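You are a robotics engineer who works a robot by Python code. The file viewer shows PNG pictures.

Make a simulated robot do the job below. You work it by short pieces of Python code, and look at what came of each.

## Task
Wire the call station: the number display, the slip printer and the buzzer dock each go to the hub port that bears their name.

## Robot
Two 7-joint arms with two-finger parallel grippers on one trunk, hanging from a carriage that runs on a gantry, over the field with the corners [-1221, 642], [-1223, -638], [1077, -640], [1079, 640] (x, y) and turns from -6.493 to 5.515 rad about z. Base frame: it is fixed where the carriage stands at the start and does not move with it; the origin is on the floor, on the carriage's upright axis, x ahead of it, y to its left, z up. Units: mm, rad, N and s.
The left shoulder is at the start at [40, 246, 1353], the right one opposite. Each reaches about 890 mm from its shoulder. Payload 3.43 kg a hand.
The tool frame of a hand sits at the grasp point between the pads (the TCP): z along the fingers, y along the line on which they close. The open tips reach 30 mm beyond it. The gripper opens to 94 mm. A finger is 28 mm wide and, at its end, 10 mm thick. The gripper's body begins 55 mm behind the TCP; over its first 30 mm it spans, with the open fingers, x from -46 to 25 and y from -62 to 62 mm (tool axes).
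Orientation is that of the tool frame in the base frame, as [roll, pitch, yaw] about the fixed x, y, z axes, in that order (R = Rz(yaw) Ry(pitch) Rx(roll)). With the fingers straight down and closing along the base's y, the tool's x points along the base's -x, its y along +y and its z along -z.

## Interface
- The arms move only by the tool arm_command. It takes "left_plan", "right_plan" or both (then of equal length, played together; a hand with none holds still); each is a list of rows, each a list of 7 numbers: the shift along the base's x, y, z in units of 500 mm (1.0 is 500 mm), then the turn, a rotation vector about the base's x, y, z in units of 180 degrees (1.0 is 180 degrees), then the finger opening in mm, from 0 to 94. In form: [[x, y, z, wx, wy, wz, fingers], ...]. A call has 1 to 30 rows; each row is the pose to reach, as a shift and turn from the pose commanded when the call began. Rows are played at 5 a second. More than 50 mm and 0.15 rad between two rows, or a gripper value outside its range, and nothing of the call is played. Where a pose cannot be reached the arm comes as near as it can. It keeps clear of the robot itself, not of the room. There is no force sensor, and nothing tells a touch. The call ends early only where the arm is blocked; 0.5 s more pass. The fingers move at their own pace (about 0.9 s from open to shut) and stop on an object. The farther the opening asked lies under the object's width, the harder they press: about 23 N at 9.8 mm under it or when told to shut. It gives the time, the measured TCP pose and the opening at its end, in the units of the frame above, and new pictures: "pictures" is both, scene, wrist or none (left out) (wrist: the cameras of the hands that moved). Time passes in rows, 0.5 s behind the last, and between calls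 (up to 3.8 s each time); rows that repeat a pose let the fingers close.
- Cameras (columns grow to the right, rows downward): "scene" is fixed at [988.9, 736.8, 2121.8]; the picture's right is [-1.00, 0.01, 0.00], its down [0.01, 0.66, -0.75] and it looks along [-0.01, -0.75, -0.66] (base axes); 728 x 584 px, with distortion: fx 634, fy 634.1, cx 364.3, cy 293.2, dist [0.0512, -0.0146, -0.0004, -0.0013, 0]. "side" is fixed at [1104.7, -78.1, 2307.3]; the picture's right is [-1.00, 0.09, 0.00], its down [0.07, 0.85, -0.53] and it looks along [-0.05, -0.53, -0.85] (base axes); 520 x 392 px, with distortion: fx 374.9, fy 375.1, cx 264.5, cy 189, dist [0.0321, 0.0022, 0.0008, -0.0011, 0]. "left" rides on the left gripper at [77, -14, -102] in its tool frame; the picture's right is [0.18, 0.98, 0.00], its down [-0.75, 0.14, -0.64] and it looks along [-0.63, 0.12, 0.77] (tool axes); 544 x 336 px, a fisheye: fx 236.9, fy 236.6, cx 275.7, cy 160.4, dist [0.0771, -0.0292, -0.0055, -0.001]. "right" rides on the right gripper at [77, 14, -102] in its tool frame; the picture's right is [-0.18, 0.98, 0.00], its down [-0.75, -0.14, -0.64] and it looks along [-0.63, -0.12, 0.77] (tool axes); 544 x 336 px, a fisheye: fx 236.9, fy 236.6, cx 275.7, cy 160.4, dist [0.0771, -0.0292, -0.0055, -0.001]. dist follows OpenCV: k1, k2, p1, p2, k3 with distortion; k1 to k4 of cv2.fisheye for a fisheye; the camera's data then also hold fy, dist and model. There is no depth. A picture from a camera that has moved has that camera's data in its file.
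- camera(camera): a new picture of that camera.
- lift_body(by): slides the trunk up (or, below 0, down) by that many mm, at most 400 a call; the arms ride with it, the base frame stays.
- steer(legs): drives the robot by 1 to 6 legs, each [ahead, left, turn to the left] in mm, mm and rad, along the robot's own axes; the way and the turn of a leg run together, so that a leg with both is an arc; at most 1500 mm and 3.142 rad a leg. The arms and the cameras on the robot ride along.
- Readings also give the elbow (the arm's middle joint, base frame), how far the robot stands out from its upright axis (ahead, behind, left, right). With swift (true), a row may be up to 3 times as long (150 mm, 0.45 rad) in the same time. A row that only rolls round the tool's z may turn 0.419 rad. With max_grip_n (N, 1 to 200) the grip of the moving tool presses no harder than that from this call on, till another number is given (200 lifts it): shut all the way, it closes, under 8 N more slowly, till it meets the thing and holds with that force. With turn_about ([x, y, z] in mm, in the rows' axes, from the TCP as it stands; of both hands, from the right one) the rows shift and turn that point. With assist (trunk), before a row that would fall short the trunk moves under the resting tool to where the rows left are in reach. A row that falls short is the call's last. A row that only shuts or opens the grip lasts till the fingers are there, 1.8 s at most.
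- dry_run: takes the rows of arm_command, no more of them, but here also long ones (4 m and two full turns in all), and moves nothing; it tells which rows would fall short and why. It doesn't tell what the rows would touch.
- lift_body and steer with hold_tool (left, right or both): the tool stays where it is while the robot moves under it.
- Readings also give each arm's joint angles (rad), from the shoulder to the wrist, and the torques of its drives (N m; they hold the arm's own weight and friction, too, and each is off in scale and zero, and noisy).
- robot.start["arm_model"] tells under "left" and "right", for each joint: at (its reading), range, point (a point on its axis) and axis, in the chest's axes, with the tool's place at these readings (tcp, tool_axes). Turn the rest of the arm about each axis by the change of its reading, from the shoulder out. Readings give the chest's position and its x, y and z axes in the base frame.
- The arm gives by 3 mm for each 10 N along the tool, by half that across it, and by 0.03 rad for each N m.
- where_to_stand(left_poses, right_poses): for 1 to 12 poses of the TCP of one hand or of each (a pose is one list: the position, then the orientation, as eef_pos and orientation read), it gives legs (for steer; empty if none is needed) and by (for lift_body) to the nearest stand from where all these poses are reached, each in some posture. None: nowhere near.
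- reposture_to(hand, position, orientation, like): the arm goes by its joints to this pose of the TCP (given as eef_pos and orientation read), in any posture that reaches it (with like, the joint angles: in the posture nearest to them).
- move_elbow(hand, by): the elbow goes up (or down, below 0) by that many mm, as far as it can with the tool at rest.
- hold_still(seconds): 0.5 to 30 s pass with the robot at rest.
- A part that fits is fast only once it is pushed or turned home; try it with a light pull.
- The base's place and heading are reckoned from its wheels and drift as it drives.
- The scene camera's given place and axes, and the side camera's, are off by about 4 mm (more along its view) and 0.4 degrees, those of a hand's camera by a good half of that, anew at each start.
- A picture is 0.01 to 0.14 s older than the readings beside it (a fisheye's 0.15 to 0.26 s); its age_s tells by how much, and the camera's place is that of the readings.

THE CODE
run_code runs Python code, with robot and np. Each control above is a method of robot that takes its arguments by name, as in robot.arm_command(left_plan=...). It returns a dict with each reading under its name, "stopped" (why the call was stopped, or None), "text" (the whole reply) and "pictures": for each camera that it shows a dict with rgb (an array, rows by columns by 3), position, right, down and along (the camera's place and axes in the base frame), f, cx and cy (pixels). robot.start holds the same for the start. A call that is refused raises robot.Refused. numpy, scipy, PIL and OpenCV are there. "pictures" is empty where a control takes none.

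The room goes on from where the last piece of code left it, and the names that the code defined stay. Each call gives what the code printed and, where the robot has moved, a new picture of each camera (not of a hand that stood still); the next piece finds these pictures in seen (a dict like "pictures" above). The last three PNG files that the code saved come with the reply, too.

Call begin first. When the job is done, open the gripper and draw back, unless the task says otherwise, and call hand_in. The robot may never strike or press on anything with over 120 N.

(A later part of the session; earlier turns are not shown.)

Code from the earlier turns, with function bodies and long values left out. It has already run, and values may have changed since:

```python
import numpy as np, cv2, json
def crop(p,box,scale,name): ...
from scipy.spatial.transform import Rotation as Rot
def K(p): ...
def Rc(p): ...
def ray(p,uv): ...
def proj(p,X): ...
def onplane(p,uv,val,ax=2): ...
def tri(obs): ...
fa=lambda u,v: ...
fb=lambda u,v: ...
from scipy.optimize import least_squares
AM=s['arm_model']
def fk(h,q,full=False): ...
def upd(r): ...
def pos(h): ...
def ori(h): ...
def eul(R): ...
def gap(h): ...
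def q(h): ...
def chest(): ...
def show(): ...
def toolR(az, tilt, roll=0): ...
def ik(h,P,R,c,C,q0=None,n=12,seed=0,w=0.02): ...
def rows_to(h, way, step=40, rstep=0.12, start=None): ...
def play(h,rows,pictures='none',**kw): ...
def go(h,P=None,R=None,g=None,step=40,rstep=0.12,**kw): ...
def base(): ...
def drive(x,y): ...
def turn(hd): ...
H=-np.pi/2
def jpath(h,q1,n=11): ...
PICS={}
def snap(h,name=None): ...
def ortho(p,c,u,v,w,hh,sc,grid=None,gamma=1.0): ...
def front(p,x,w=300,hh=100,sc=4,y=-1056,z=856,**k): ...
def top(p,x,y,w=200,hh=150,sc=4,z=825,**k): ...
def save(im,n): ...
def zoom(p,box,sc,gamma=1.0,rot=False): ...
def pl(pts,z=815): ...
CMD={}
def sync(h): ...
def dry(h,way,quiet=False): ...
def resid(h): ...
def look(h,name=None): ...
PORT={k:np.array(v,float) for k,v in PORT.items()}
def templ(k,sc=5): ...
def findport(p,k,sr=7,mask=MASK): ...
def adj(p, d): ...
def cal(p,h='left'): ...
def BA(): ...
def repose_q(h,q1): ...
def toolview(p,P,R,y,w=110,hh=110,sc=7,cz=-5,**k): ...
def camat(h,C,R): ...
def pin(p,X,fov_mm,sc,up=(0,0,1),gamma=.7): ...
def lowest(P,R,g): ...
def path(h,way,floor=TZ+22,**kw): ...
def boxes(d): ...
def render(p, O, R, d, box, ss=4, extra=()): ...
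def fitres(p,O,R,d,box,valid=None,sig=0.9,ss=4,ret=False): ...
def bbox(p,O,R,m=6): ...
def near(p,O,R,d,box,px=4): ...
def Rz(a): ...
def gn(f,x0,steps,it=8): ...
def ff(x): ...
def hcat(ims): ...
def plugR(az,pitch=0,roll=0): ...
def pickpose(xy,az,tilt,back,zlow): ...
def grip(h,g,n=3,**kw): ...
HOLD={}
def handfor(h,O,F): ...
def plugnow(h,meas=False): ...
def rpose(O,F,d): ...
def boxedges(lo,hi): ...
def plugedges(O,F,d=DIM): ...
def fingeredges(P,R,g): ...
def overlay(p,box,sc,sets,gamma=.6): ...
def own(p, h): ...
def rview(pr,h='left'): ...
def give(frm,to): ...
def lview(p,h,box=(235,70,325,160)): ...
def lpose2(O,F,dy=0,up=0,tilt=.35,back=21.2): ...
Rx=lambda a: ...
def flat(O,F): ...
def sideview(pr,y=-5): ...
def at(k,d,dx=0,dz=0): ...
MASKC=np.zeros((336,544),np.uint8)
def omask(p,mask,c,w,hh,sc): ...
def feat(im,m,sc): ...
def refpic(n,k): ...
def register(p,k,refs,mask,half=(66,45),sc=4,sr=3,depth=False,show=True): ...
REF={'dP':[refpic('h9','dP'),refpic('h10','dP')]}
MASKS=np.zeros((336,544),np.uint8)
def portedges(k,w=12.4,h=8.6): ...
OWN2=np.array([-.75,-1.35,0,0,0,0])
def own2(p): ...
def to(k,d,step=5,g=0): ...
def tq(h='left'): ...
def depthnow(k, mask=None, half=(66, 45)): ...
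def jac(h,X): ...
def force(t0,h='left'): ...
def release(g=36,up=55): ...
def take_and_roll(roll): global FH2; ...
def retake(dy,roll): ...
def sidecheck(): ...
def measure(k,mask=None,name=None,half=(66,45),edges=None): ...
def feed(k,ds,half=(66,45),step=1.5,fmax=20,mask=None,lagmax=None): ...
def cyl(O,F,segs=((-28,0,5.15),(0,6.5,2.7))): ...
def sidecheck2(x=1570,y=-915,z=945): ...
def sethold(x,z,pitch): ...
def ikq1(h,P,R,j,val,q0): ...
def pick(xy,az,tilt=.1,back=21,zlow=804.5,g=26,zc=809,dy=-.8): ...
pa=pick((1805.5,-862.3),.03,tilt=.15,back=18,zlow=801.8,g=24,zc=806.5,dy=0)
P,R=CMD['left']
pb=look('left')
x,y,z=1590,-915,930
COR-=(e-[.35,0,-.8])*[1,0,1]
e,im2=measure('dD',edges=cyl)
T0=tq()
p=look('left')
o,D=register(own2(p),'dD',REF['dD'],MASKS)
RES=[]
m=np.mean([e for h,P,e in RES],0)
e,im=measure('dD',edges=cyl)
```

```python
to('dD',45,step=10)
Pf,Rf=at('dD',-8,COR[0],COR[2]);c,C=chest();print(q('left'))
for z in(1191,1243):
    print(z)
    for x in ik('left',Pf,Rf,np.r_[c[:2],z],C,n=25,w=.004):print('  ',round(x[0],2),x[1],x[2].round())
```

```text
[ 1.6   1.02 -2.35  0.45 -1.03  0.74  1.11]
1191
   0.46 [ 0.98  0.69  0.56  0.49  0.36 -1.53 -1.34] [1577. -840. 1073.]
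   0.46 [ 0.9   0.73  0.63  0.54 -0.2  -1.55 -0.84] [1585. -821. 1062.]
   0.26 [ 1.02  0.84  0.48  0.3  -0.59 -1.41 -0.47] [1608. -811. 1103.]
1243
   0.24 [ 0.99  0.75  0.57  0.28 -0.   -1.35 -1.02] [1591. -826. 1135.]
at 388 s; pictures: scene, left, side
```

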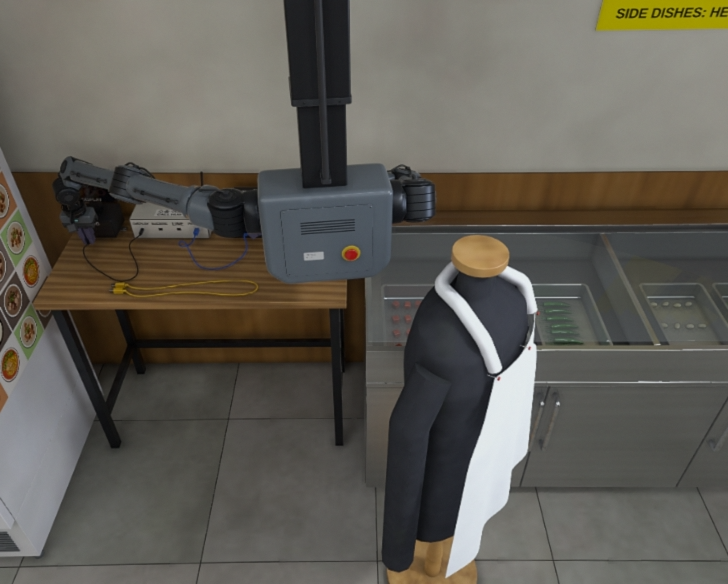

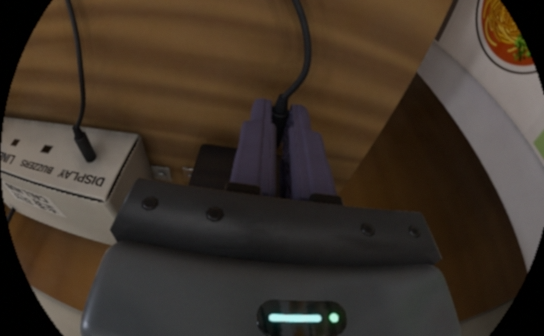

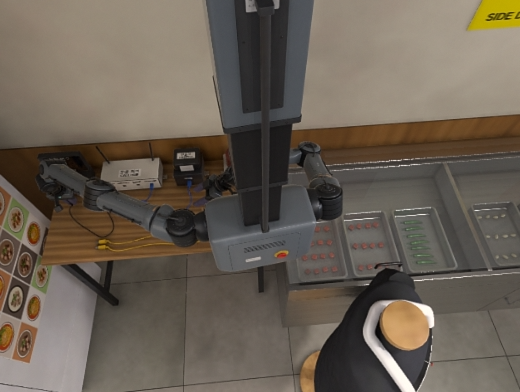

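```python
FI=plugR(H,0,.3)
for x in ik('left',*at('dD',-8),*chest(),q0=q('left'),n=1):print(x)
COR=np.array([-.3,0,-.6])
assert dry('left',[(*at('dD',45),0),(*at('dD',20),0),(*at('dD',-10),0)])
path('left',[(*at('dD',45,COR[0],COR[2]),0)],rstep=.06,floor=815)
RES=[]
for d in(34,28,22):to('dD',d)
m=np.mean([e for h,P,e in RES],0);print(m)
e,im=measure('dD',edges=cyl,mask=MASKC);show()
p=look('left');o,D=register(own2(p),'dD',REF['dD'],MASKC);register(own2(p),'dD',REF['dD'],MASKC,depth=True)
save(np.vstack([front(x,1886,140,90,6,y=-1064.2,z=841,grid=10,gamma=.5) for x in(REF['dD'][1],o)]),'b.png')
```

```text
(np.float64(0.3425160009806396), array([ 1.42,  1.13, -1.6 ,  0.71, -1.12, -0.09,  1.02]), array([1634.35, -781.65, 1163.83]))
every row is in reach
[ 0.91  0.6  -0.19 -2.19  2.57 -0.02]
register dD [ 0.7   0.   -0.51] ncc 0.75
nose error [ 0.53 12.93 -1.12] resid [ 0.18 -0.43 -0.09 -2.89  1.94  0.07]
left [ 1878.1 -1020.4   866.4] [2.84 0.15 1.52] gap 10.6 q [ 1.69  1.23 -2.08  0.93 -1.02  0.04  1.2 ] elb [1648.0, -743.8, 1190.8]
right [1300.8 -899.9  976. ] [-3.14  0.89  3.14] gap 60.1 q [ 1.12  0.17 -1.32  2.12 -1.   -0.57  1.65] elb [842.6, -1013.7, 1049.4]
base [1072.0, -632.2, -1.449] chest [1073.4, -634.3, 1188.0] out [513.0, 94.0, 788.0, 349.0] t 392.4
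register dD [ 0.49  0.   -0.19] ncc 0.74
register dD [0.57 3.35 3.03] ncc 0.85
at 393 s; pictures: scene, left, side, b.png
```

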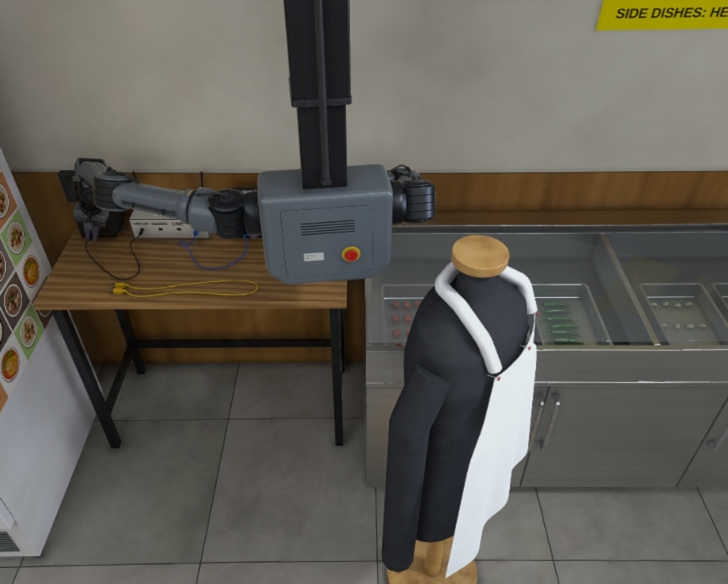

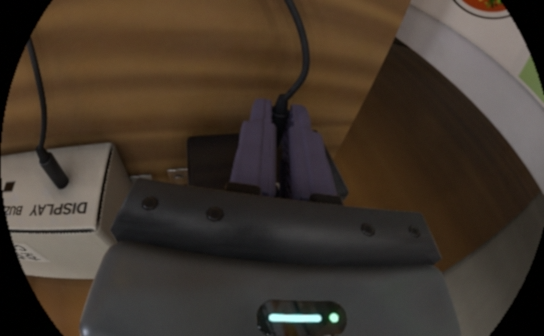

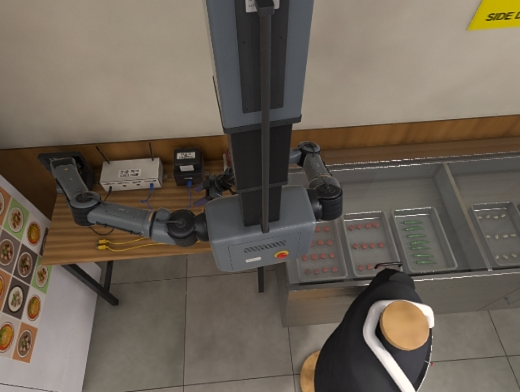

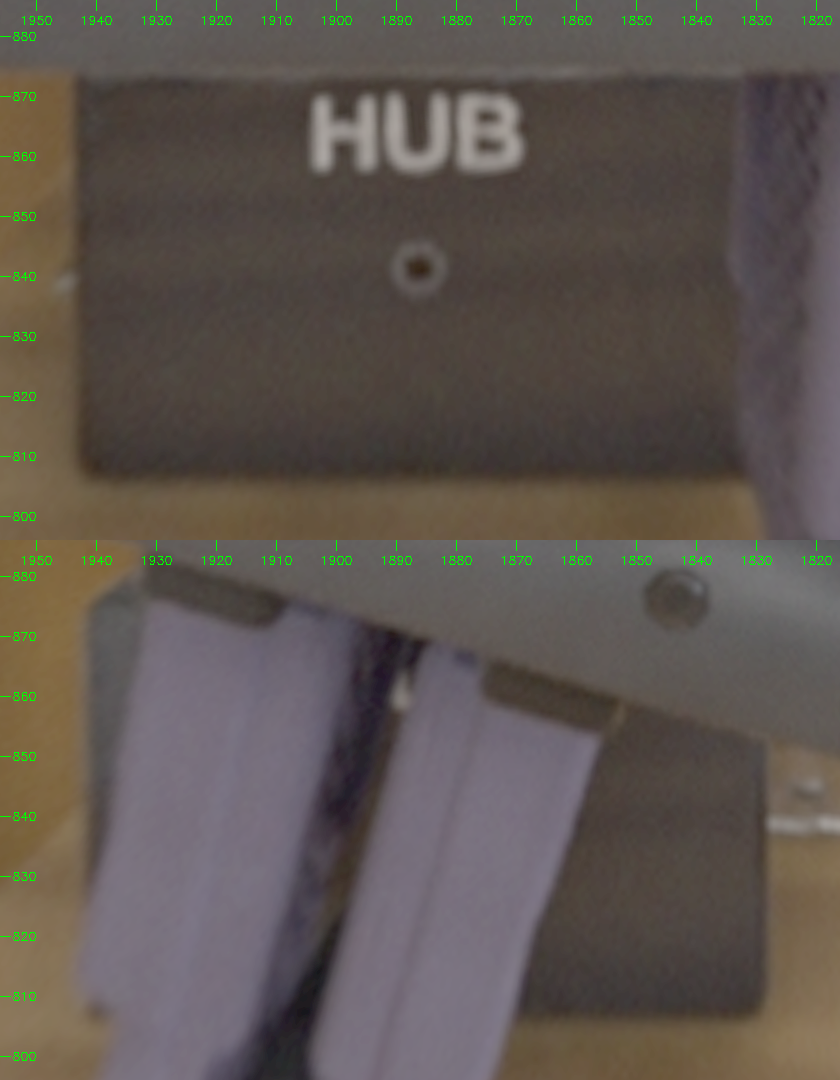

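```python
_register=register
def register(p,k,refs,mask,half=(66,45),show=True,depth=True):
    o,D=_register(p,k,refs,mask,half=half,depth=True,show=False)
    v=PORT[k]-p['position'];D2=D-v*D[1]/v[1];o=dict(p);o['position']=p['position']+D2
    if show:print('register',D2,'scale-depth',round(D[1],2))
    return o,D2
e,im=measure('dD',edges=cyl,mask=MASKC)
COR-=(e-[.3,0,-.6])*[1,0,1]
to('dD',17);to('dD',13);e,im=measure('dD',edges=cyl,mask=MASKC);T0=tq();print(COR)
save(im,'a.png')
```

```text
register [1.81 0.   0.67] scale-depth 3.22
nose error [ 1.64 12.95 -0.08] resid [ 0.18 -0.33 -0.19 -1.89  1.9   0.08]
register [ 1.61  0.   -0.32] scale-depth 2.68
nose error [ 0.44  3.95 -1.56] resid [ 0.52  0.47 -0.16 -1.89  1.9   0.08]
[-1.64  0.   -1.12]
at 395 s; pictures: scene, left, side, a.png
```

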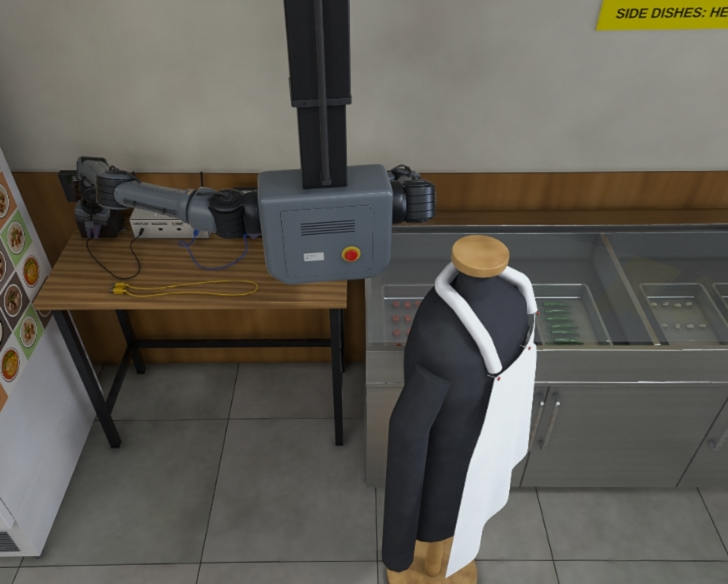

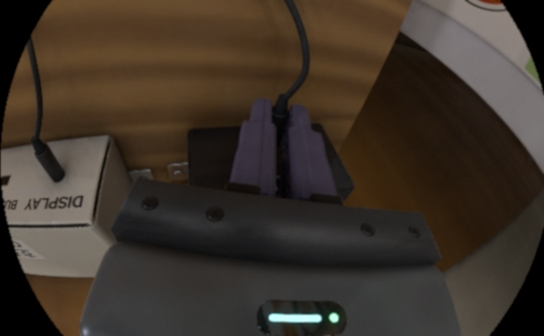

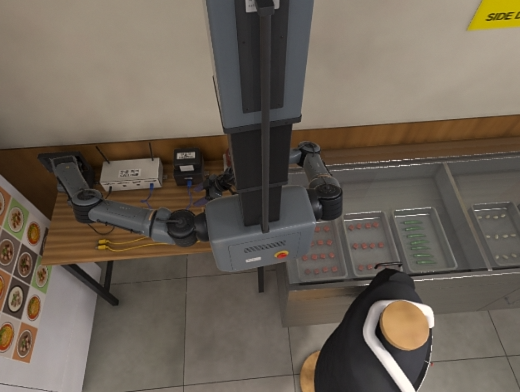

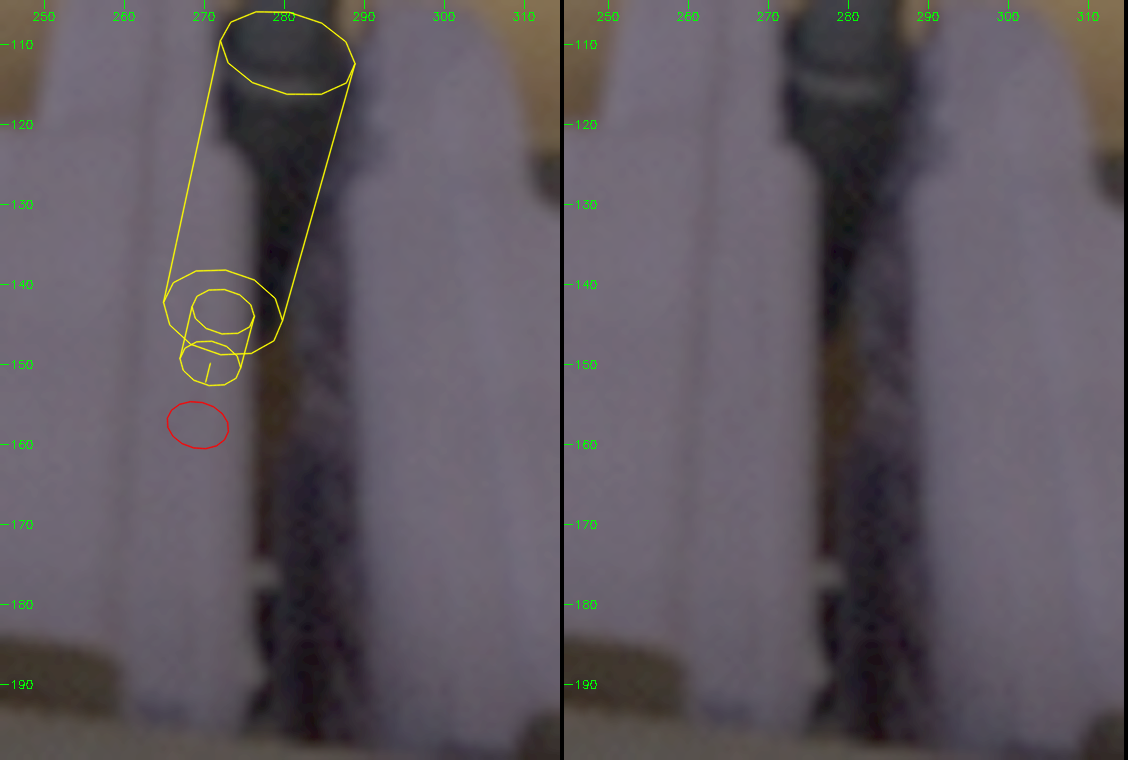

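```python
COR+=[0,0,.6]
e=feed('dD',(7,4,2.1),lagmax=4,step=1,mask=MASKC)
```

```text
cmd 7 at [0.81 8.73 0.42] pic 8.25 resid [ 1.82  1.77 -0.56 -1.89  1.9   1.08] F [-2.92  0.58  2.73] gap 10.6
cmd 4 at [ 1.67  6.15 -0.02] pic 6.16 resid [1.52 2.07 0.04 2.06 0.73 3.23] F [-2.29 -1.71  0.89] gap 10.6
cmd 2.1 at [ 2.12  4.28 -0.84] pic 5.2 resid [ 1.92  1.97 -0.06  7.05  0.51  4.23] F [-2.47 -2.91  2.99] gap 10.6
at 400 s; pictures: scene, left, side, c.png
```

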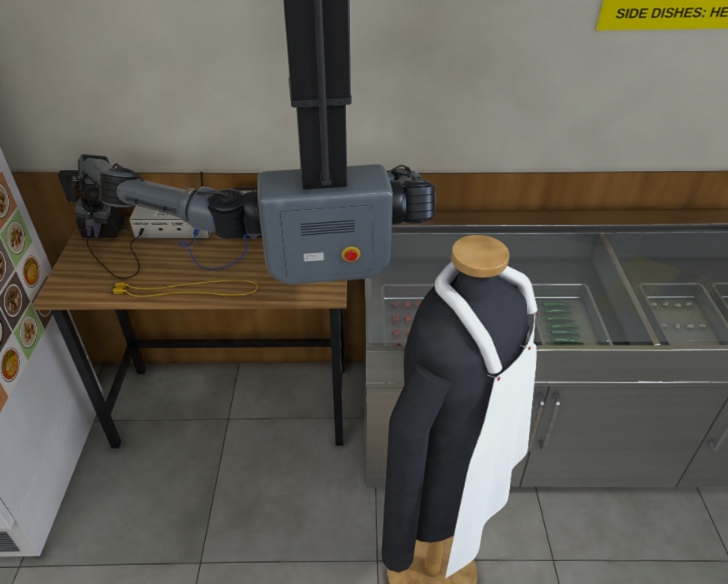

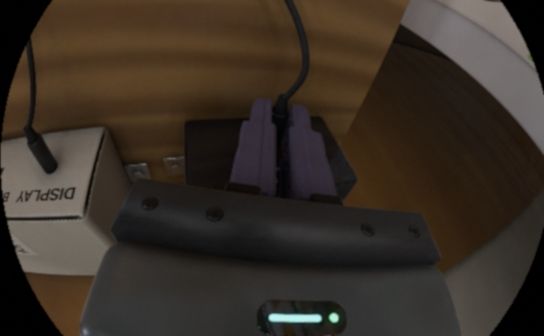

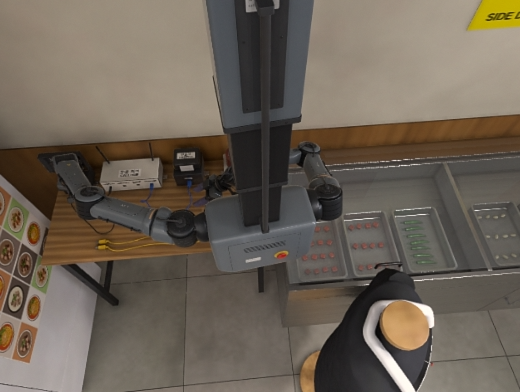

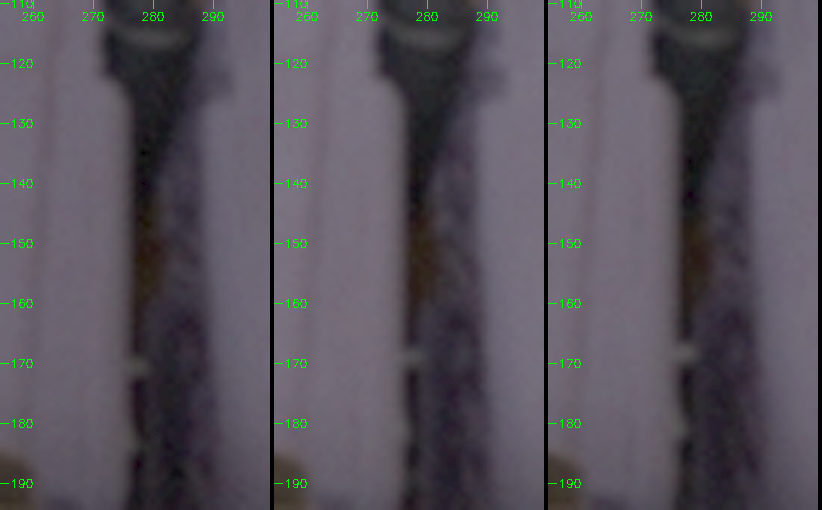

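```python
COR+=[.8,0,0]
e=feed('dD',(0,-2,-4,-6),step=1,mask=MASKC,fmax=17)
```

```text
cmd 0 at [1.82 3.87 0.08] pic 3.78 resid [ 1.82  3.67 -0.86  7.19  3.47  1.8 ] F [ 0.78 -5.37 -0.57] gap 10.6
cmd -2 at [1.44 4.23 0.81] pic 3.37 resid [1.42 5.97 0.24 9.23 4.38 3.66] F [ 1.75 -7.04 -1.62] gap 10.6
cmd -4 at [1.4  4.02 1.12] pic 2.84 resid [ 0.62  7.67  0.34 12.26  5.24  4.52] F [ 1.   -7.37  0.79] gap 10.6
cmd -6 at [ 2.32  1.37 -0.8 ] pic 2.2 resid [ 1.32  6.97  0.34 14.35  7.13  3.25] F [ 1.52 -9.93 -0.16] gap 10.6
at 405 s; pictures: scene, left, side, c.png
```

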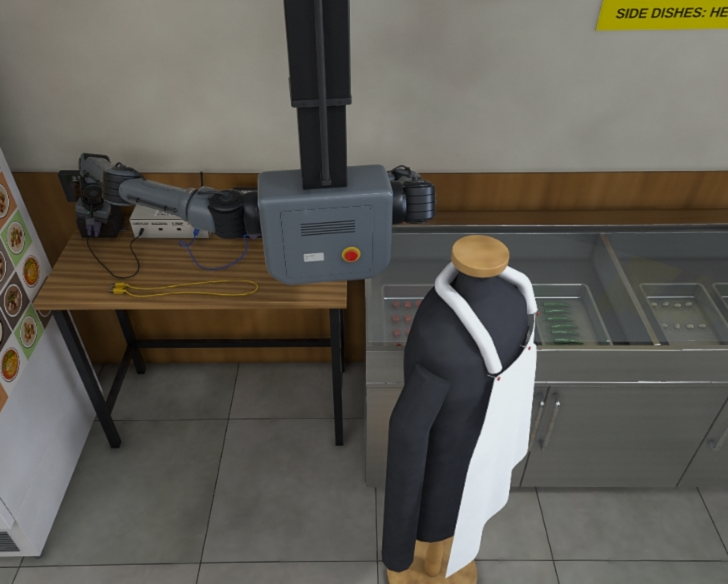

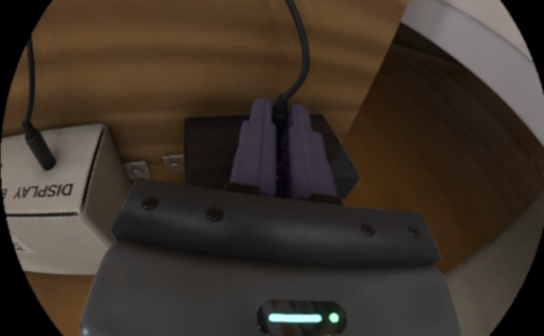

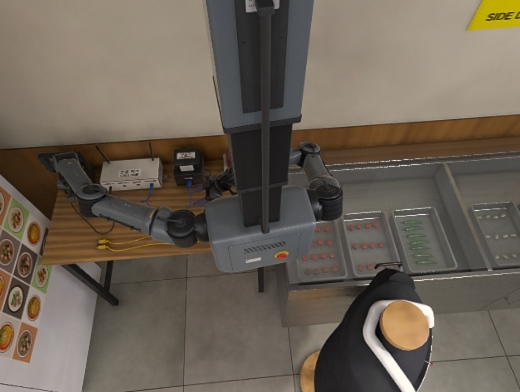

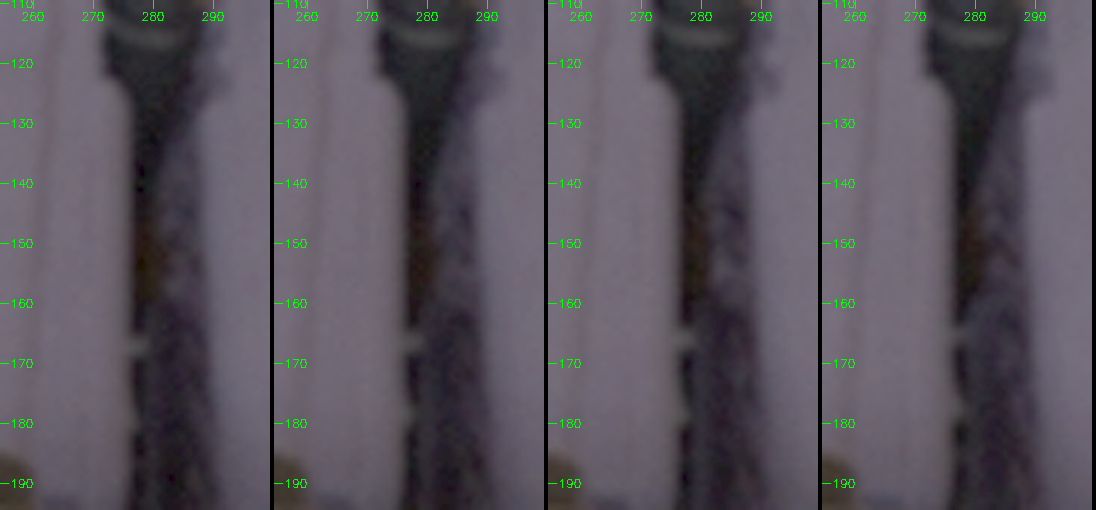

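```python
e=feed('dD',(-7.5,-9,-10.5),step=1,mask=MASKC,fmax=19)
```

```text
cmd -7.5 at [1.6  2.27 0.4 ] pic 1.85 resid [ 0.32  9.37  0.34 13.09  1.26  8.09] F [  1.09 -10.97  -2.21] gap 10.6
cmd -9 at [ 2.26 -2.43 -0.96] pic -1.45 resid [ 0.42  6.17 -0.46 13.09  1.26  8.09] F [-0.9  -7.95  1.77] gap 10.6
cmd -10.5 at [ 2.33 -2.98 -1.05] pic -1.92 resid [ 0.42  7.17 -0.56 11.17  3.32  7.8 ] F [  0.93 -10.57  -2.22] gap 10.6
at 408 s; pictures: scene, left, side, c.png
```

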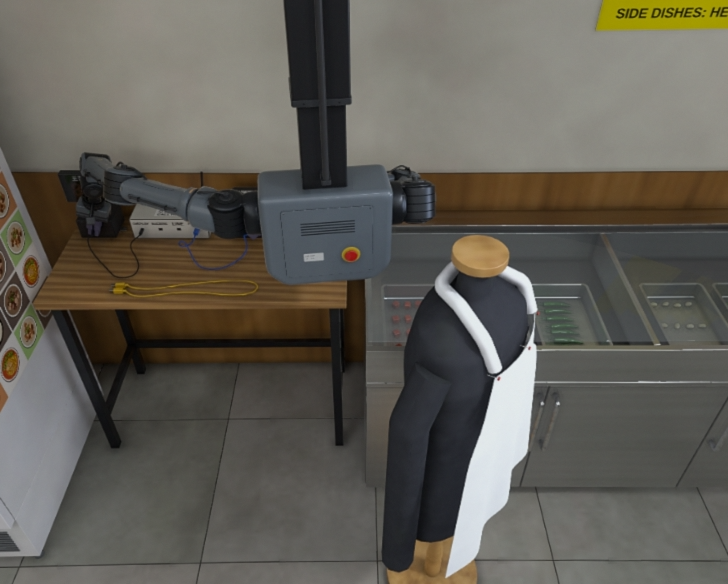

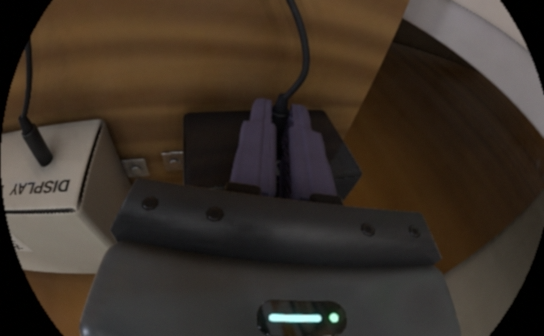

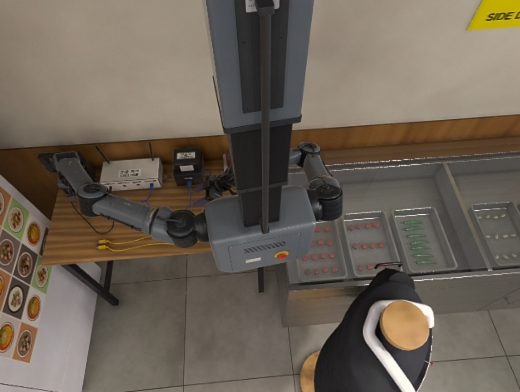

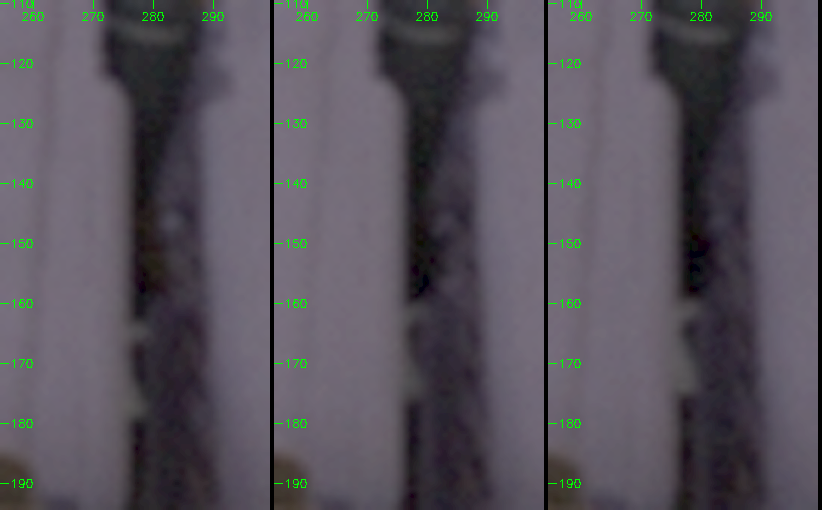

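```python
e=feed('dD',(-12,0.5,-7,-3.5),step=1.5,mask=MASKC,fmax=19)
assert e[1]<-2
release(g=34);pd=look('left','d4');show()
save(zoom(pd,(205,50,345,160),7,.45),'b.png')
```

```text
cmd -12 at [ 2.15 -2.68 -0.64] pic -2.04 resid [ 1.22  8.87 -0.46 15.21  4.14  6.67] F [  1.37 -11.68  -1.62] gap 10.6
cmd 0.5 at [ 2.12 -2.68 -0.38] pic -2.29 resid [ 0.52 -3.13 -1.46 -2.21 -5.02  1.11] F [-4.71  6.47  6.83] gap 10.6
cmd -7 at [ 2.09 -2.62 -0.48] pic -2.12 resid [ 0.62  4.17 -1.16  7.05  0.51  4.23] F [ 0.3  -4.    0.82] gap 10.6
cmd -3.5 at [ 2.17 -2.69 -0.56] pic -2.11 resid [ 0.52  0.77 -1.36  0.97 -1.2   2.52] F [-2.31  0.8   2.66] gap 10.6
left [ 1861.7 -1025.2   918.5] [2.84 0.15 1.53] gap 33.8 q [ 1.81  1.26 -2.    1.02 -1.18 -0.06  1.19] elb [1648.3, -733.0, 1203.6]
right [1299.7 -900.3  975.9] [-3.14  0.9   3.14] gap 60.1 q [ 1.12  0.17 -1.32  2.12 -1.   -0.57  1.65] elb [842.6, -1013.7, 1049.4]
base [1072.0, -632.2, -1.449] chest [1072.3, -634.8, 1187.8] out [517.0, 94.0, 772.0, 349.0] t 417.5
at 418 s; pictures: scene, left, side, c.png, b.png
```

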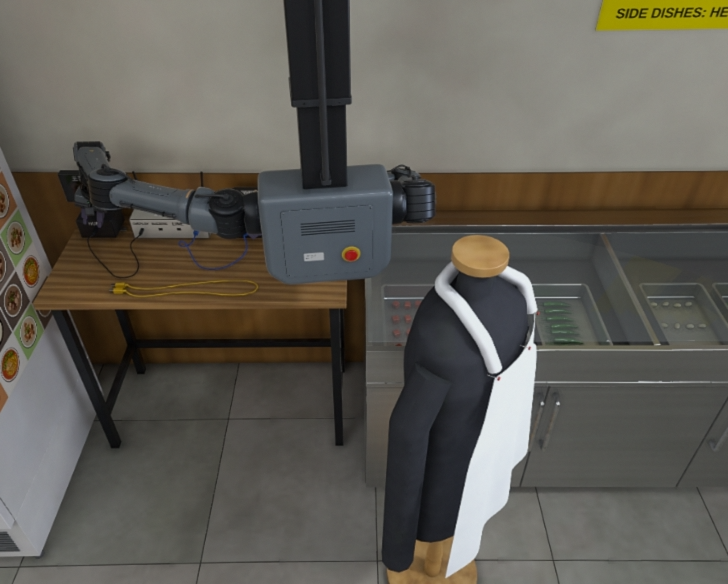

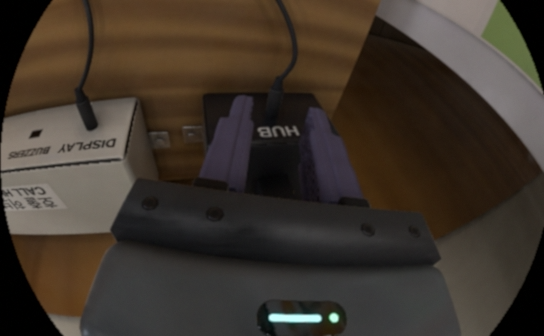

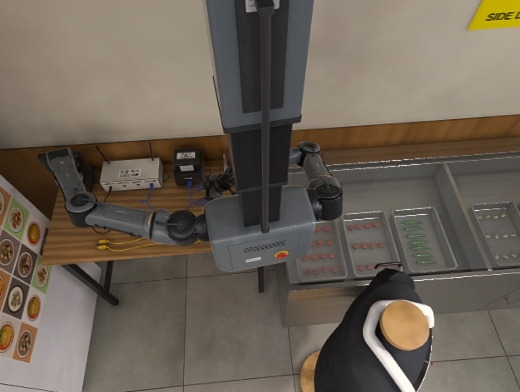

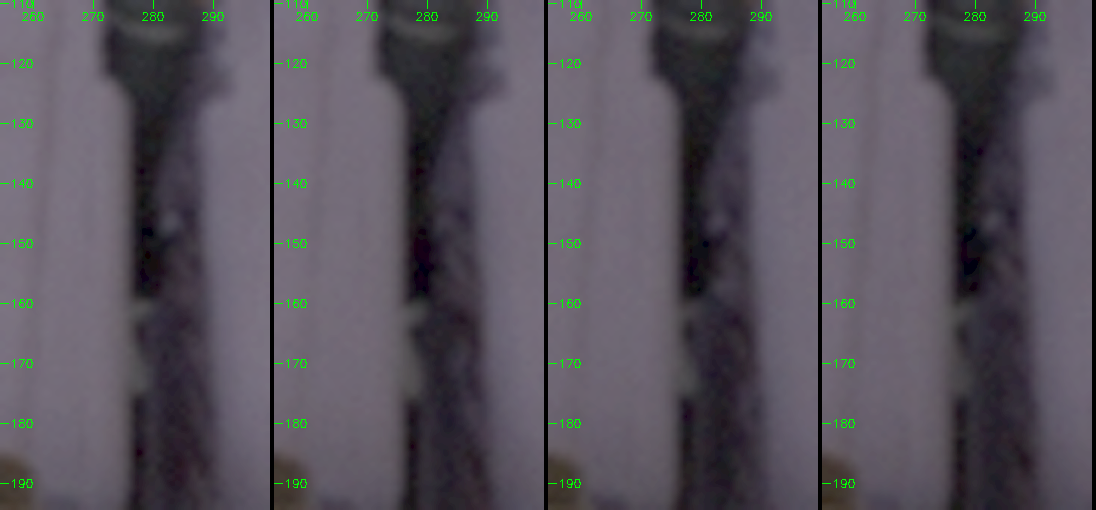

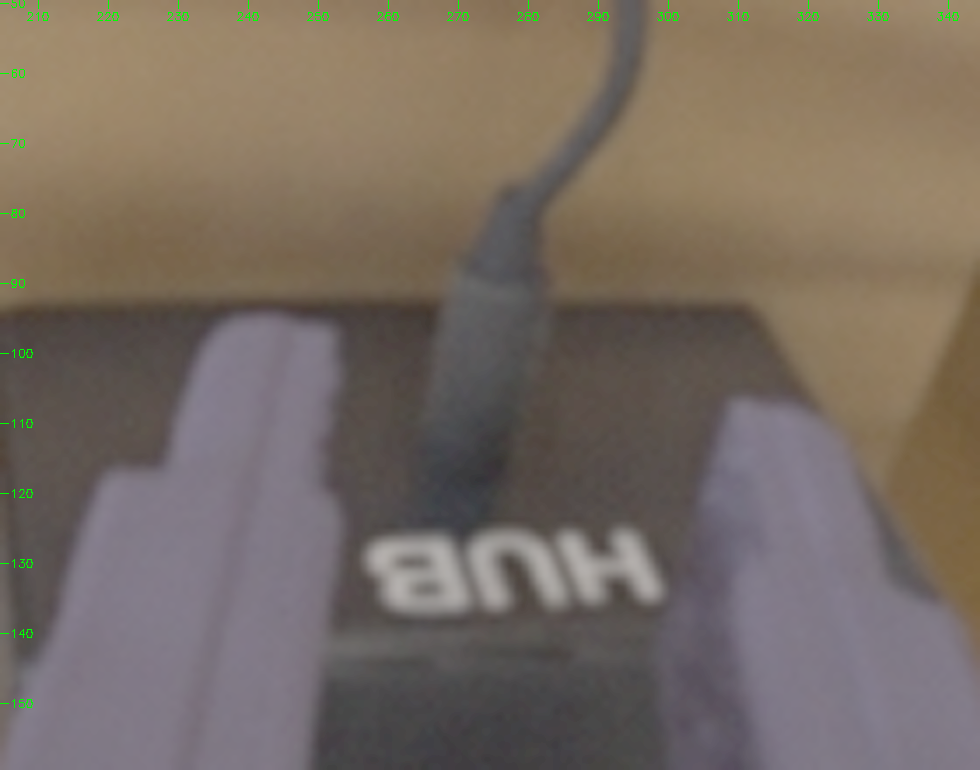

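```python
FI=plugR(H)
path('left',[((1830,-970,940),toolR(H,.2,.1),60),((1780,-880,930),toolR(-1.2,.2),70)]);show()
upd(robot.lift_body(by=152,hold_tool='both'));show();print(resid('left'),resid('right'))
RES=[]
path('left',[((1750,-820,880),toolR(-1.2,.1),80)]);path('left',[((1750,-805,865),toolR(-1.2,.1),80)]);look('left','y4')
path('left',[((1738,-805,865),toolR(-.6,.1),70)]);path('left',[((1735,-805,865),toolR(0,.1),70)]);look('left','y5');show();print(np.mean([e for h,P,e in RES],0))
save(hcat([top(adj(cal(PICS[n]),OWN2),1742,-800,70,80,10,z=816,grid=5,gamma=.6) for n in('y4','y5')]),'a.png')
```

```text
left [1779.7 -878.8  931. ] [3.14 0.2  1.94] gap 69.4 q [ 1.92  1.79 -1.81  1.61 -1.47 -0.09  1.64] elb [1650.8, -564.4, 1166.0]
right [1299.7 -900.6  975.9] [-3.14  0.9   3.14] gap 60.1 q [ 1.12  0.17 -1.32  2.12 -1.   -0.57  1.65] elb [842.6, -1013.7, 1049.4]
base [1072.0, -632.2, -1.449] chest [1072.3, -635.0, 1187.8] out [424.0, 94.0, 724.0, 349.0] t 419.2
left [1779.8 -880.   930.8] [3.14 0.2  1.94] gap 69.4 q [ 1.72  1.68 -2.19  1.51 -0.9  -0.01  1.66] elb [1659.6, -598.2, 1322.2]
right [1300.8 -899.3  975. ] [-3.14  0.9   3.14] gap 60.1 q [ 0.86  0.27 -1.56  1.92 -0.53 -0.57  1.08] elb [804.6, -961.3, 1119.3]
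base [1072.0, -632.2, -1.449] chest [1073.8, -635.2, 1339.8] out [367.0, 94.0, 724.0, 361.0] t 422.0
[-0.2   0.    0.8  -0.37 -1.82  1.72] [ 0.8   0.7   0.   -0.99  4.   -3.84]
left [1734.6 -804.1  863.4] [-3.14  0.1  -3.14] gap 69.8 q [ 1.54  1.63 -2.32  1.61 -0.77 -0.13  2.99] elb [1660.2, -605.4, 1331.7]
right [1298.9 -901.   976.5] [-3.14  0.9   3.14] gap 60.1 q [ 0.84  0.27 -1.57  1.9  -0.49 -0.56  1.04] elb [802.0, -958.9, 1128.9]
base [1072.0, -632.2, -1.449] chest [1073.6, -635.1, 1353.8] out [365.0, 94.0, 677.0, 360.0] t 427.7
[-0.85  0.05  0.58 -2.61 -1.45  3.3 ]
at 428 s; pictures: scene, left, side, a.png
```

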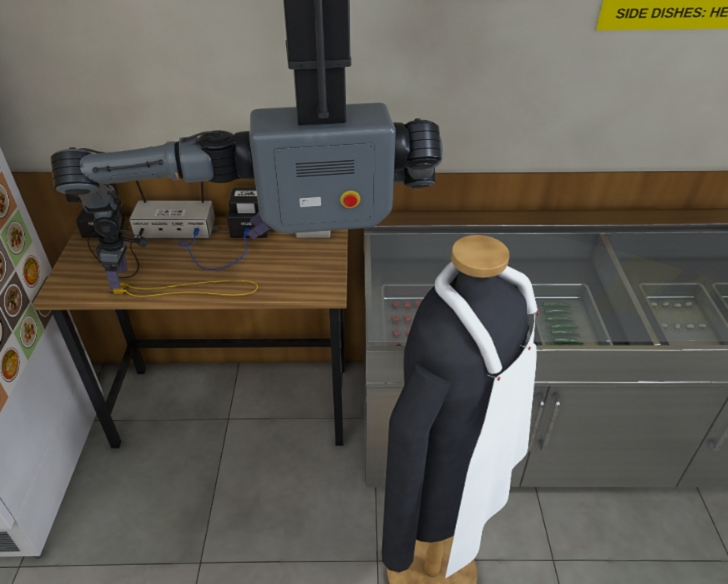

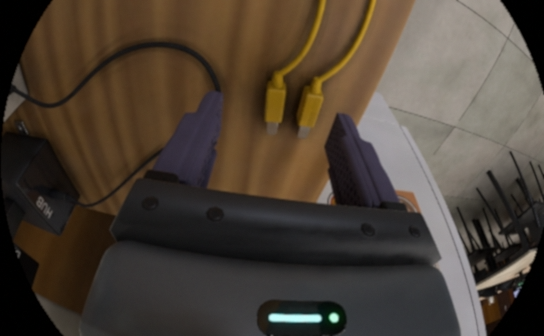

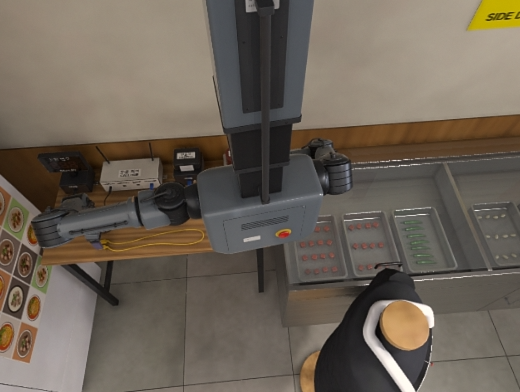

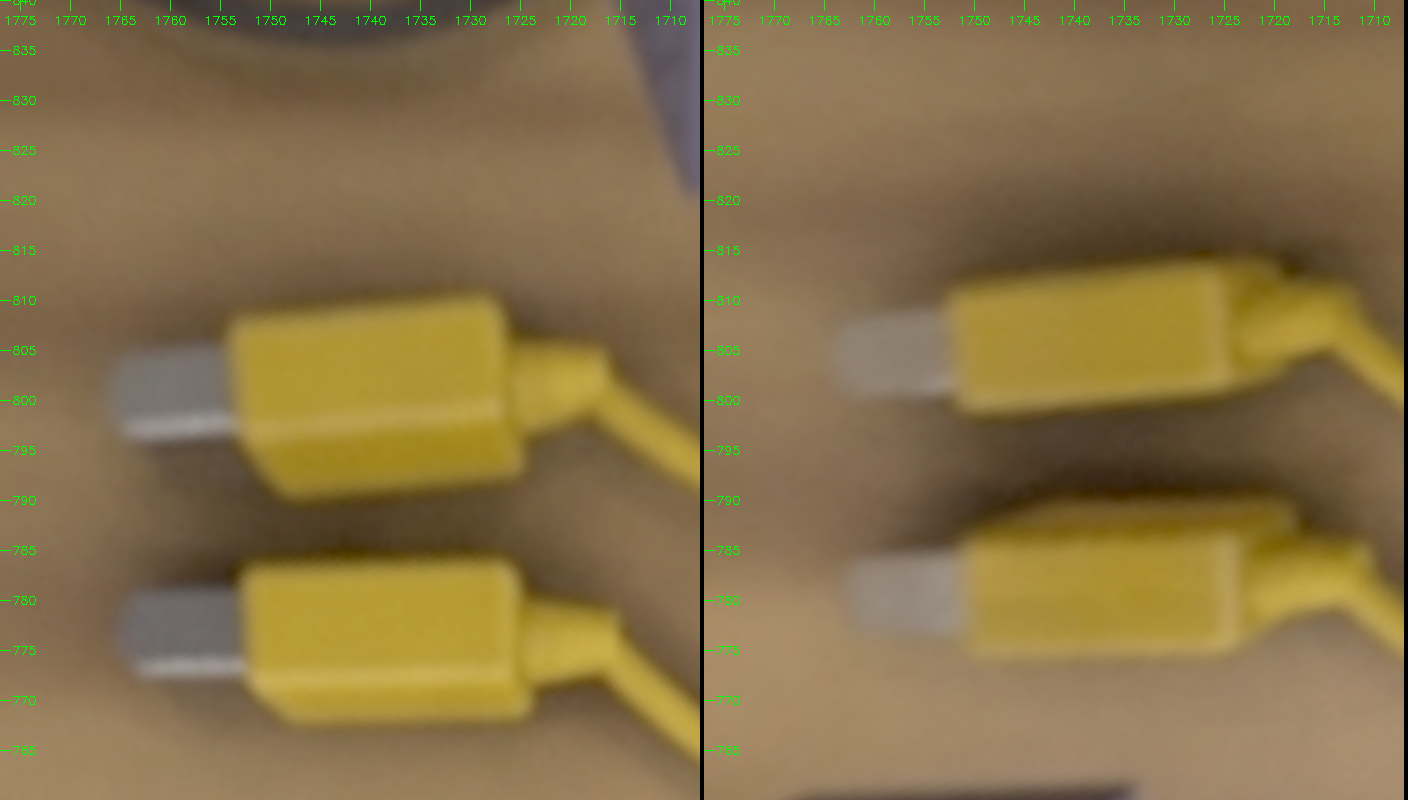

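```python
az=.05;P,R=pickpose((1752.5,-807.3),az,.1,19,804.5)
path('left',[(P+[0,0,30],R,20)]);path('left',[(P+[0,0,15],R,20)],floor=802,step=6)
p=look('left');print(resid('left'),gap('left'))
def hoverview(p,P,R,g,z=815.7,c=None,w=70,hh=60,sc=12):
    # top view on the plugs' top plane, with the fingertips' footprint straight below
    o=dict(p);o['tcp']=np.r_[P[:2],p['tcp'][2]];o=own2(o);c=P[:2]+[8,10] if c is None else c
    im=top(o,c[0],c[1],w,hh,sc,z=z,grid=5,gamma=.6)
    for sg in(1,-1):
        pts=np.array([[-14,sg*g/2,30],[14,sg*g/2,30],[14,sg*(g/2+10),30],[-14,sg*(g/2+10),30]])@R.T+P
        uv=np.c_[(c[0]-pts[:,0]+w/2)*sc,(pts[:,1]-c[1]+hh/2)*sc];cv2.polylines(im,[uv.astype(np.int32)],True,(255,0,0),1)
    return im
save(hcat([hoverview(p,P,R,20.5),zoom(p,(245,70,345,160),8,.6)]),'a.png')
```

```text
left hand would fall short: row 1 (row 1: joint 3, 7 at its end (1 is at the shoulder); short by 6.0 mm and 0.0 rad; another posture of the arm reaches the last pose; with assist the robot looks for a place from which the rows are in reach)
Traceback (most recent call last):
  File "code88", line 3, in <module>
    path('left',[(P+[0,0,30],R,20)]);path('left',[(P+[0,0,15],R,20)],floor=802,step=6)
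                                     ~~~~^^^^^^^^^^^^^^^^^^^^^^^^^^^^^^^^^^^^^^^^^^^^^
  File "code29", line 14, in path
    return _path(h,way,**kw)
  File "code18", line 14, in path
    if check and not dry(h,way,True): raise RuntimeError('dry run failed')
                                      ^^^^^^^^^^^^^^^^^^^^^^^^^^^^^^^^^^^^
RuntimeError: dry run failed
at 429 s; pictures: scene, left, side
```

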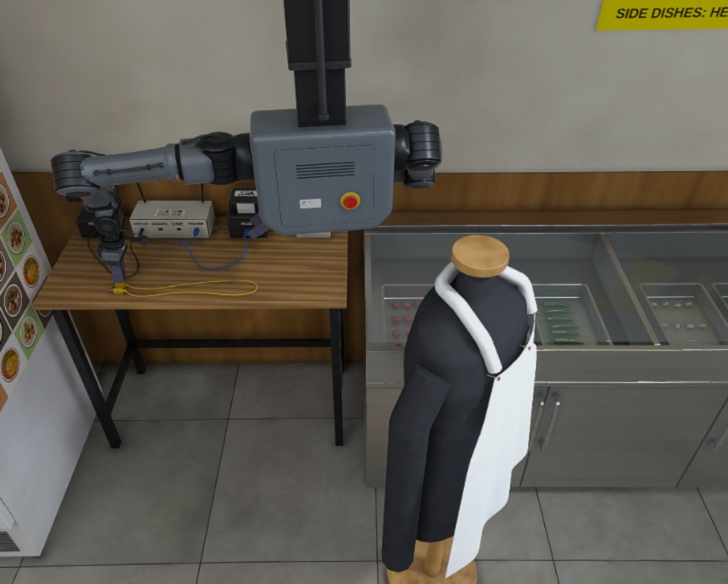

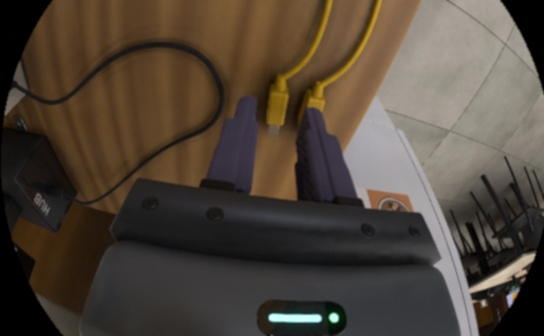

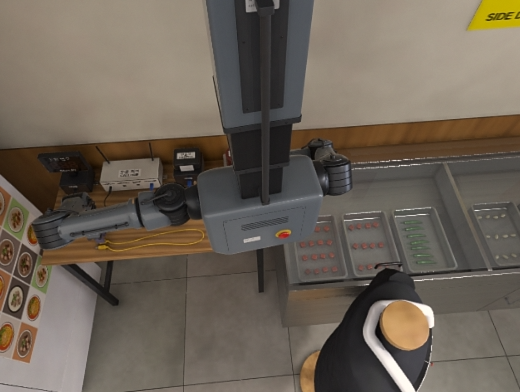

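```python
path('left',[((1735,-850,950),toolR(-.8,.15),20)]);show()
Pn,Rn=CMD['left'];q0=q('left');qs=[];qq=q0
for v in np.arange(q0[0]-.35,-.25,-.35):
    c,C=chest();rg=np.array(AM['left']['range'])
    def f(x):
        p,T=fk('left',x);return np.r_[(c+C@p-Pn)/100,Rot.from_matrix(C@T@Rn.T).as_rotvec()*2,.1*(x[0]-v),.01*(x[1]-1.5)]
    qq=least_squares(f,qq,bounds=(rg[:,0],rg[:,1])).x;qs.append(qq);print(qq,np.linalg.norm(f(qq)[:6]).round(4))
```

```text
left [1736.4 -847.4  950.6] [-3.14  0.15  2.32] gap 20.0 q [ 1.59  1.77 -2.02  1.73 -1.01 -0.15  2.13] elb [1652.4, -565.6, 1333.8]
right [1298.8 -900.9  976.4] [-3.14  0.9   3.14] gap 60.1 q [ 0.85  0.27 -1.57  1.91 -0.5  -0.57  1.05] elb [801.8, -958.2, 1129.4]
base [1072.0, -632.2, -1.449] chest [1073.5, -634.7, 1348.5] out [366.0, 94.0, 682.0, 360.0] t 431.0
[ 1.24  1.74 -1.75  1.74 -0.95 -0.12  2.2 ] 0.0
[ 0.9   1.74 -1.46  1.75 -0.88 -0.08  2.24] 0.0
[ 0.55  1.76 -1.18  1.76 -0.81 -0.05  2.28] 0.0
[ 0.2   1.8  -0.92  1.77 -0.72 -0.01  2.33] 0.0
[-0.15  1.89 -0.71  1.79 -0.56  0.04  2.42] 0.0
at 431 s; pictures: scene, left, side
```

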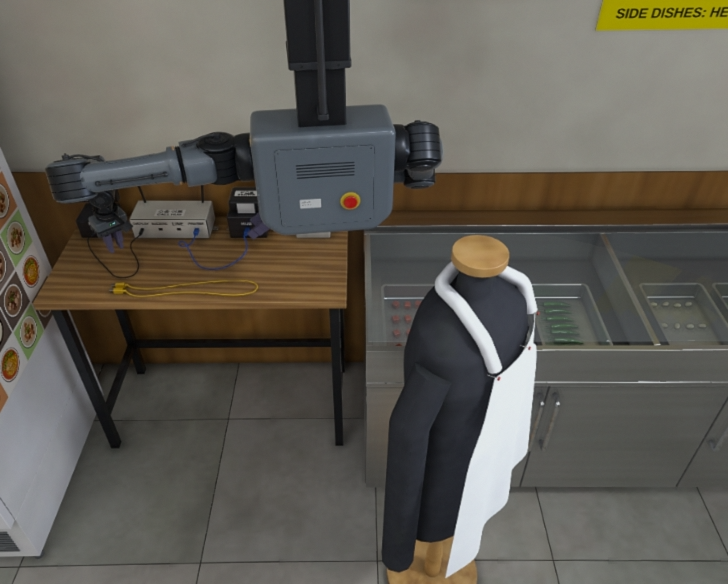

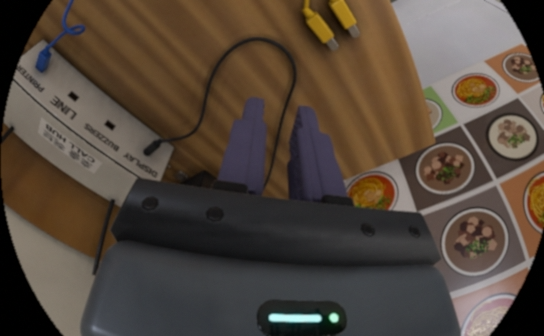

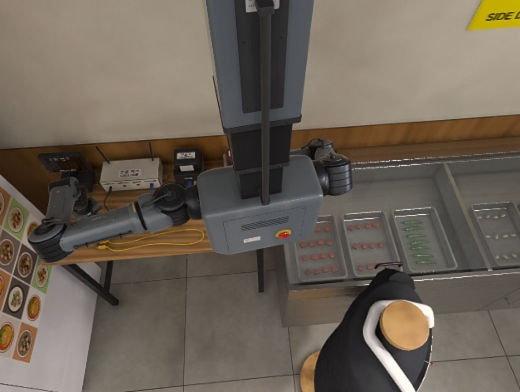

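```python
for x in ik('left',P,R,*chest(),n=10):print(x)
o=ik('left',P+[0,-20,90],toolR(-.3,.1),*chest(),q0=np.array([0,1.2,-.3,1.5,-1.1,-.3,2.4]),n=1);print(o)
qn=o[0][1];jpath('left',qn,9)
```

```text
(np.float64(0.407589250131835), array([ 0.01,  0.13,  0.89,  1.57,  0.6 , -1.6 ,  0.02]), array([1393.  , -660.28, 1016.  ]))
(np.float64(0.2918010382568046), array([-0.54,  1.06,  0.3 ,  1.46, -1.17, -0.49,  2.66]), array([1613.68, -554.5 , 1197.39]))
(np.float64(0.01422225447860459), array([-1.14,  1.95, -0.17,  1.6 , -0.26,  0.03, -2.86]), array([1651.61, -729.01, 1371.1 ]))
[(np.float64(0.2440996322838176), array([ 0.68,  1.71, -1.33,  1.73, -0.87, -0.08,  2.76]), array([1659.41, -600.01, 1366.25]))]
0.0 [1737. -849.  950.] wrist [1717. -827. 1138.] elb [1653. -566. 1334.]
0.1 [1740. -844.  949.] wrist [1719. -825. 1137.] elb [1654. -569. 1341.]
0.2 [1741. -841.  948.] wrist [1720. -824. 1136.] elb [1655. -572. 1347.]
0.4 [1742. -838.  946.] wrist [1720. -823. 1134.] elb [1656. -575. 1352.]
0.5 [1742. -835.  944.] wrist [1720. -822. 1132.] elb [1656. -580. 1357.]
0.6 [1740. -833.  941.] wrist [1719. -822. 1129.] elb [1657. -584. 1360.]
0.8 [1738. -832.  936.] wrist [1717. -822. 1125.] elb [1658. -590. 1363.]
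0.9 [1735. -830.  931.] wrist [1715. -823. 1120.] elb [1659. -595. 1365.]
1.0 [1731. -828.  926.] wrist [1712. -823. 1115.] elb [1659. -600. 1366.]
at 431 s; pictures: none, as the robot has not moved
```

```python
Pn,Rn=P+[0,-20,95],toolR(-.3,.1)
qn,er=ikq1('left',Pn,Rn,1,1.28,np.array([-.3,1.2,.1,1.6,-1.1,-.4,2.4]));print(qn,er);jpath('left',qn,6)
c,C=chest();qa=q('left');zs=[(c+C@fk('left',qa+(qn-qa)*a)[0])[2] for a in np.linspace(0,1,11)];assert min(zs)>900 and er<1e-3
for a in(.25,.5,.75,1.):repose_q('left',qa+(qn-qa)*a)
dry('left',[(P+[0,0,30],R,20),(P,R,20)]);show()
```

```text
[-0.96  1.28  0.66  1.68 -1.22 -0.28  2.58] 3.5762795696051054e-12
0.0 [1737. -849.  950.] wrist [1717. -827. 1138.] elb [1653. -566. 1334.]
0.2 [1742. -888.  977.] wrist [1709. -869. 1163.] elb [1660. -603. 1352.]
0.4 [1713. -924.  969.] wrist [1683. -905. 1156.] elb [1663. -633. 1338.]
0.6 [1683. -930.  944.] wrist [1665. -912. 1133.] elb [1660. -636. 1306.]
0.8 [1685. -898.  925.] wrist [1675. -883. 1114.] elb [1654. -607. 1280.]
1.0 [1731. -828.  931.] wrist [1712. -823. 1120.] elb [1644. -556. 1283.]
left resid [-0.17  0.79  1.19 -0.25 -1.11  1.09] [ 1.28  1.64 -1.67  1.7  -1.06 -0.2   2.23]
left resid [-0.48 -0.66 -2.05 -1.05 -2.24 -0.51] [ 1.14  1.55 -1.51  1.73 -1.11 -0.2   2.38]
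left resid [ 1.02 -1.16  0.55  0.79 -0.71 -0.49] [-0.33  1.41  0.    1.7  -1.17 -0.25  2.47]
left resid [ 0.68  0.8   0.26  0.66 -0.07 -0.43] [-0.94  1.28  0.65  1.68 -1.23 -0.29  2.57]
every row is in reach
left [1731.5 -827.7  930.4] [3.14 0.1  2.84] gap 20.0 q [-0.94  1.28  0.65  1.68 -1.23 -0.29  2.57] elb [1644.8, -558.5, 1284.8]
right [1299.9 -901.1  974.5] [-3.14  0.9   3.14] gap 60.1 q [ 0.84  0.27 -1.56  1.91 -0.51 -0.57  1.05] elb [800.5, -958.6, 1127.0]
base [1072.0, -632.2, -1.449] chest [1074.0, -635.0, 1349.2] out [366.0, 94.0, 680.0, 361.0] t 441.7
at 442 s; pictures: scene, left, side
```

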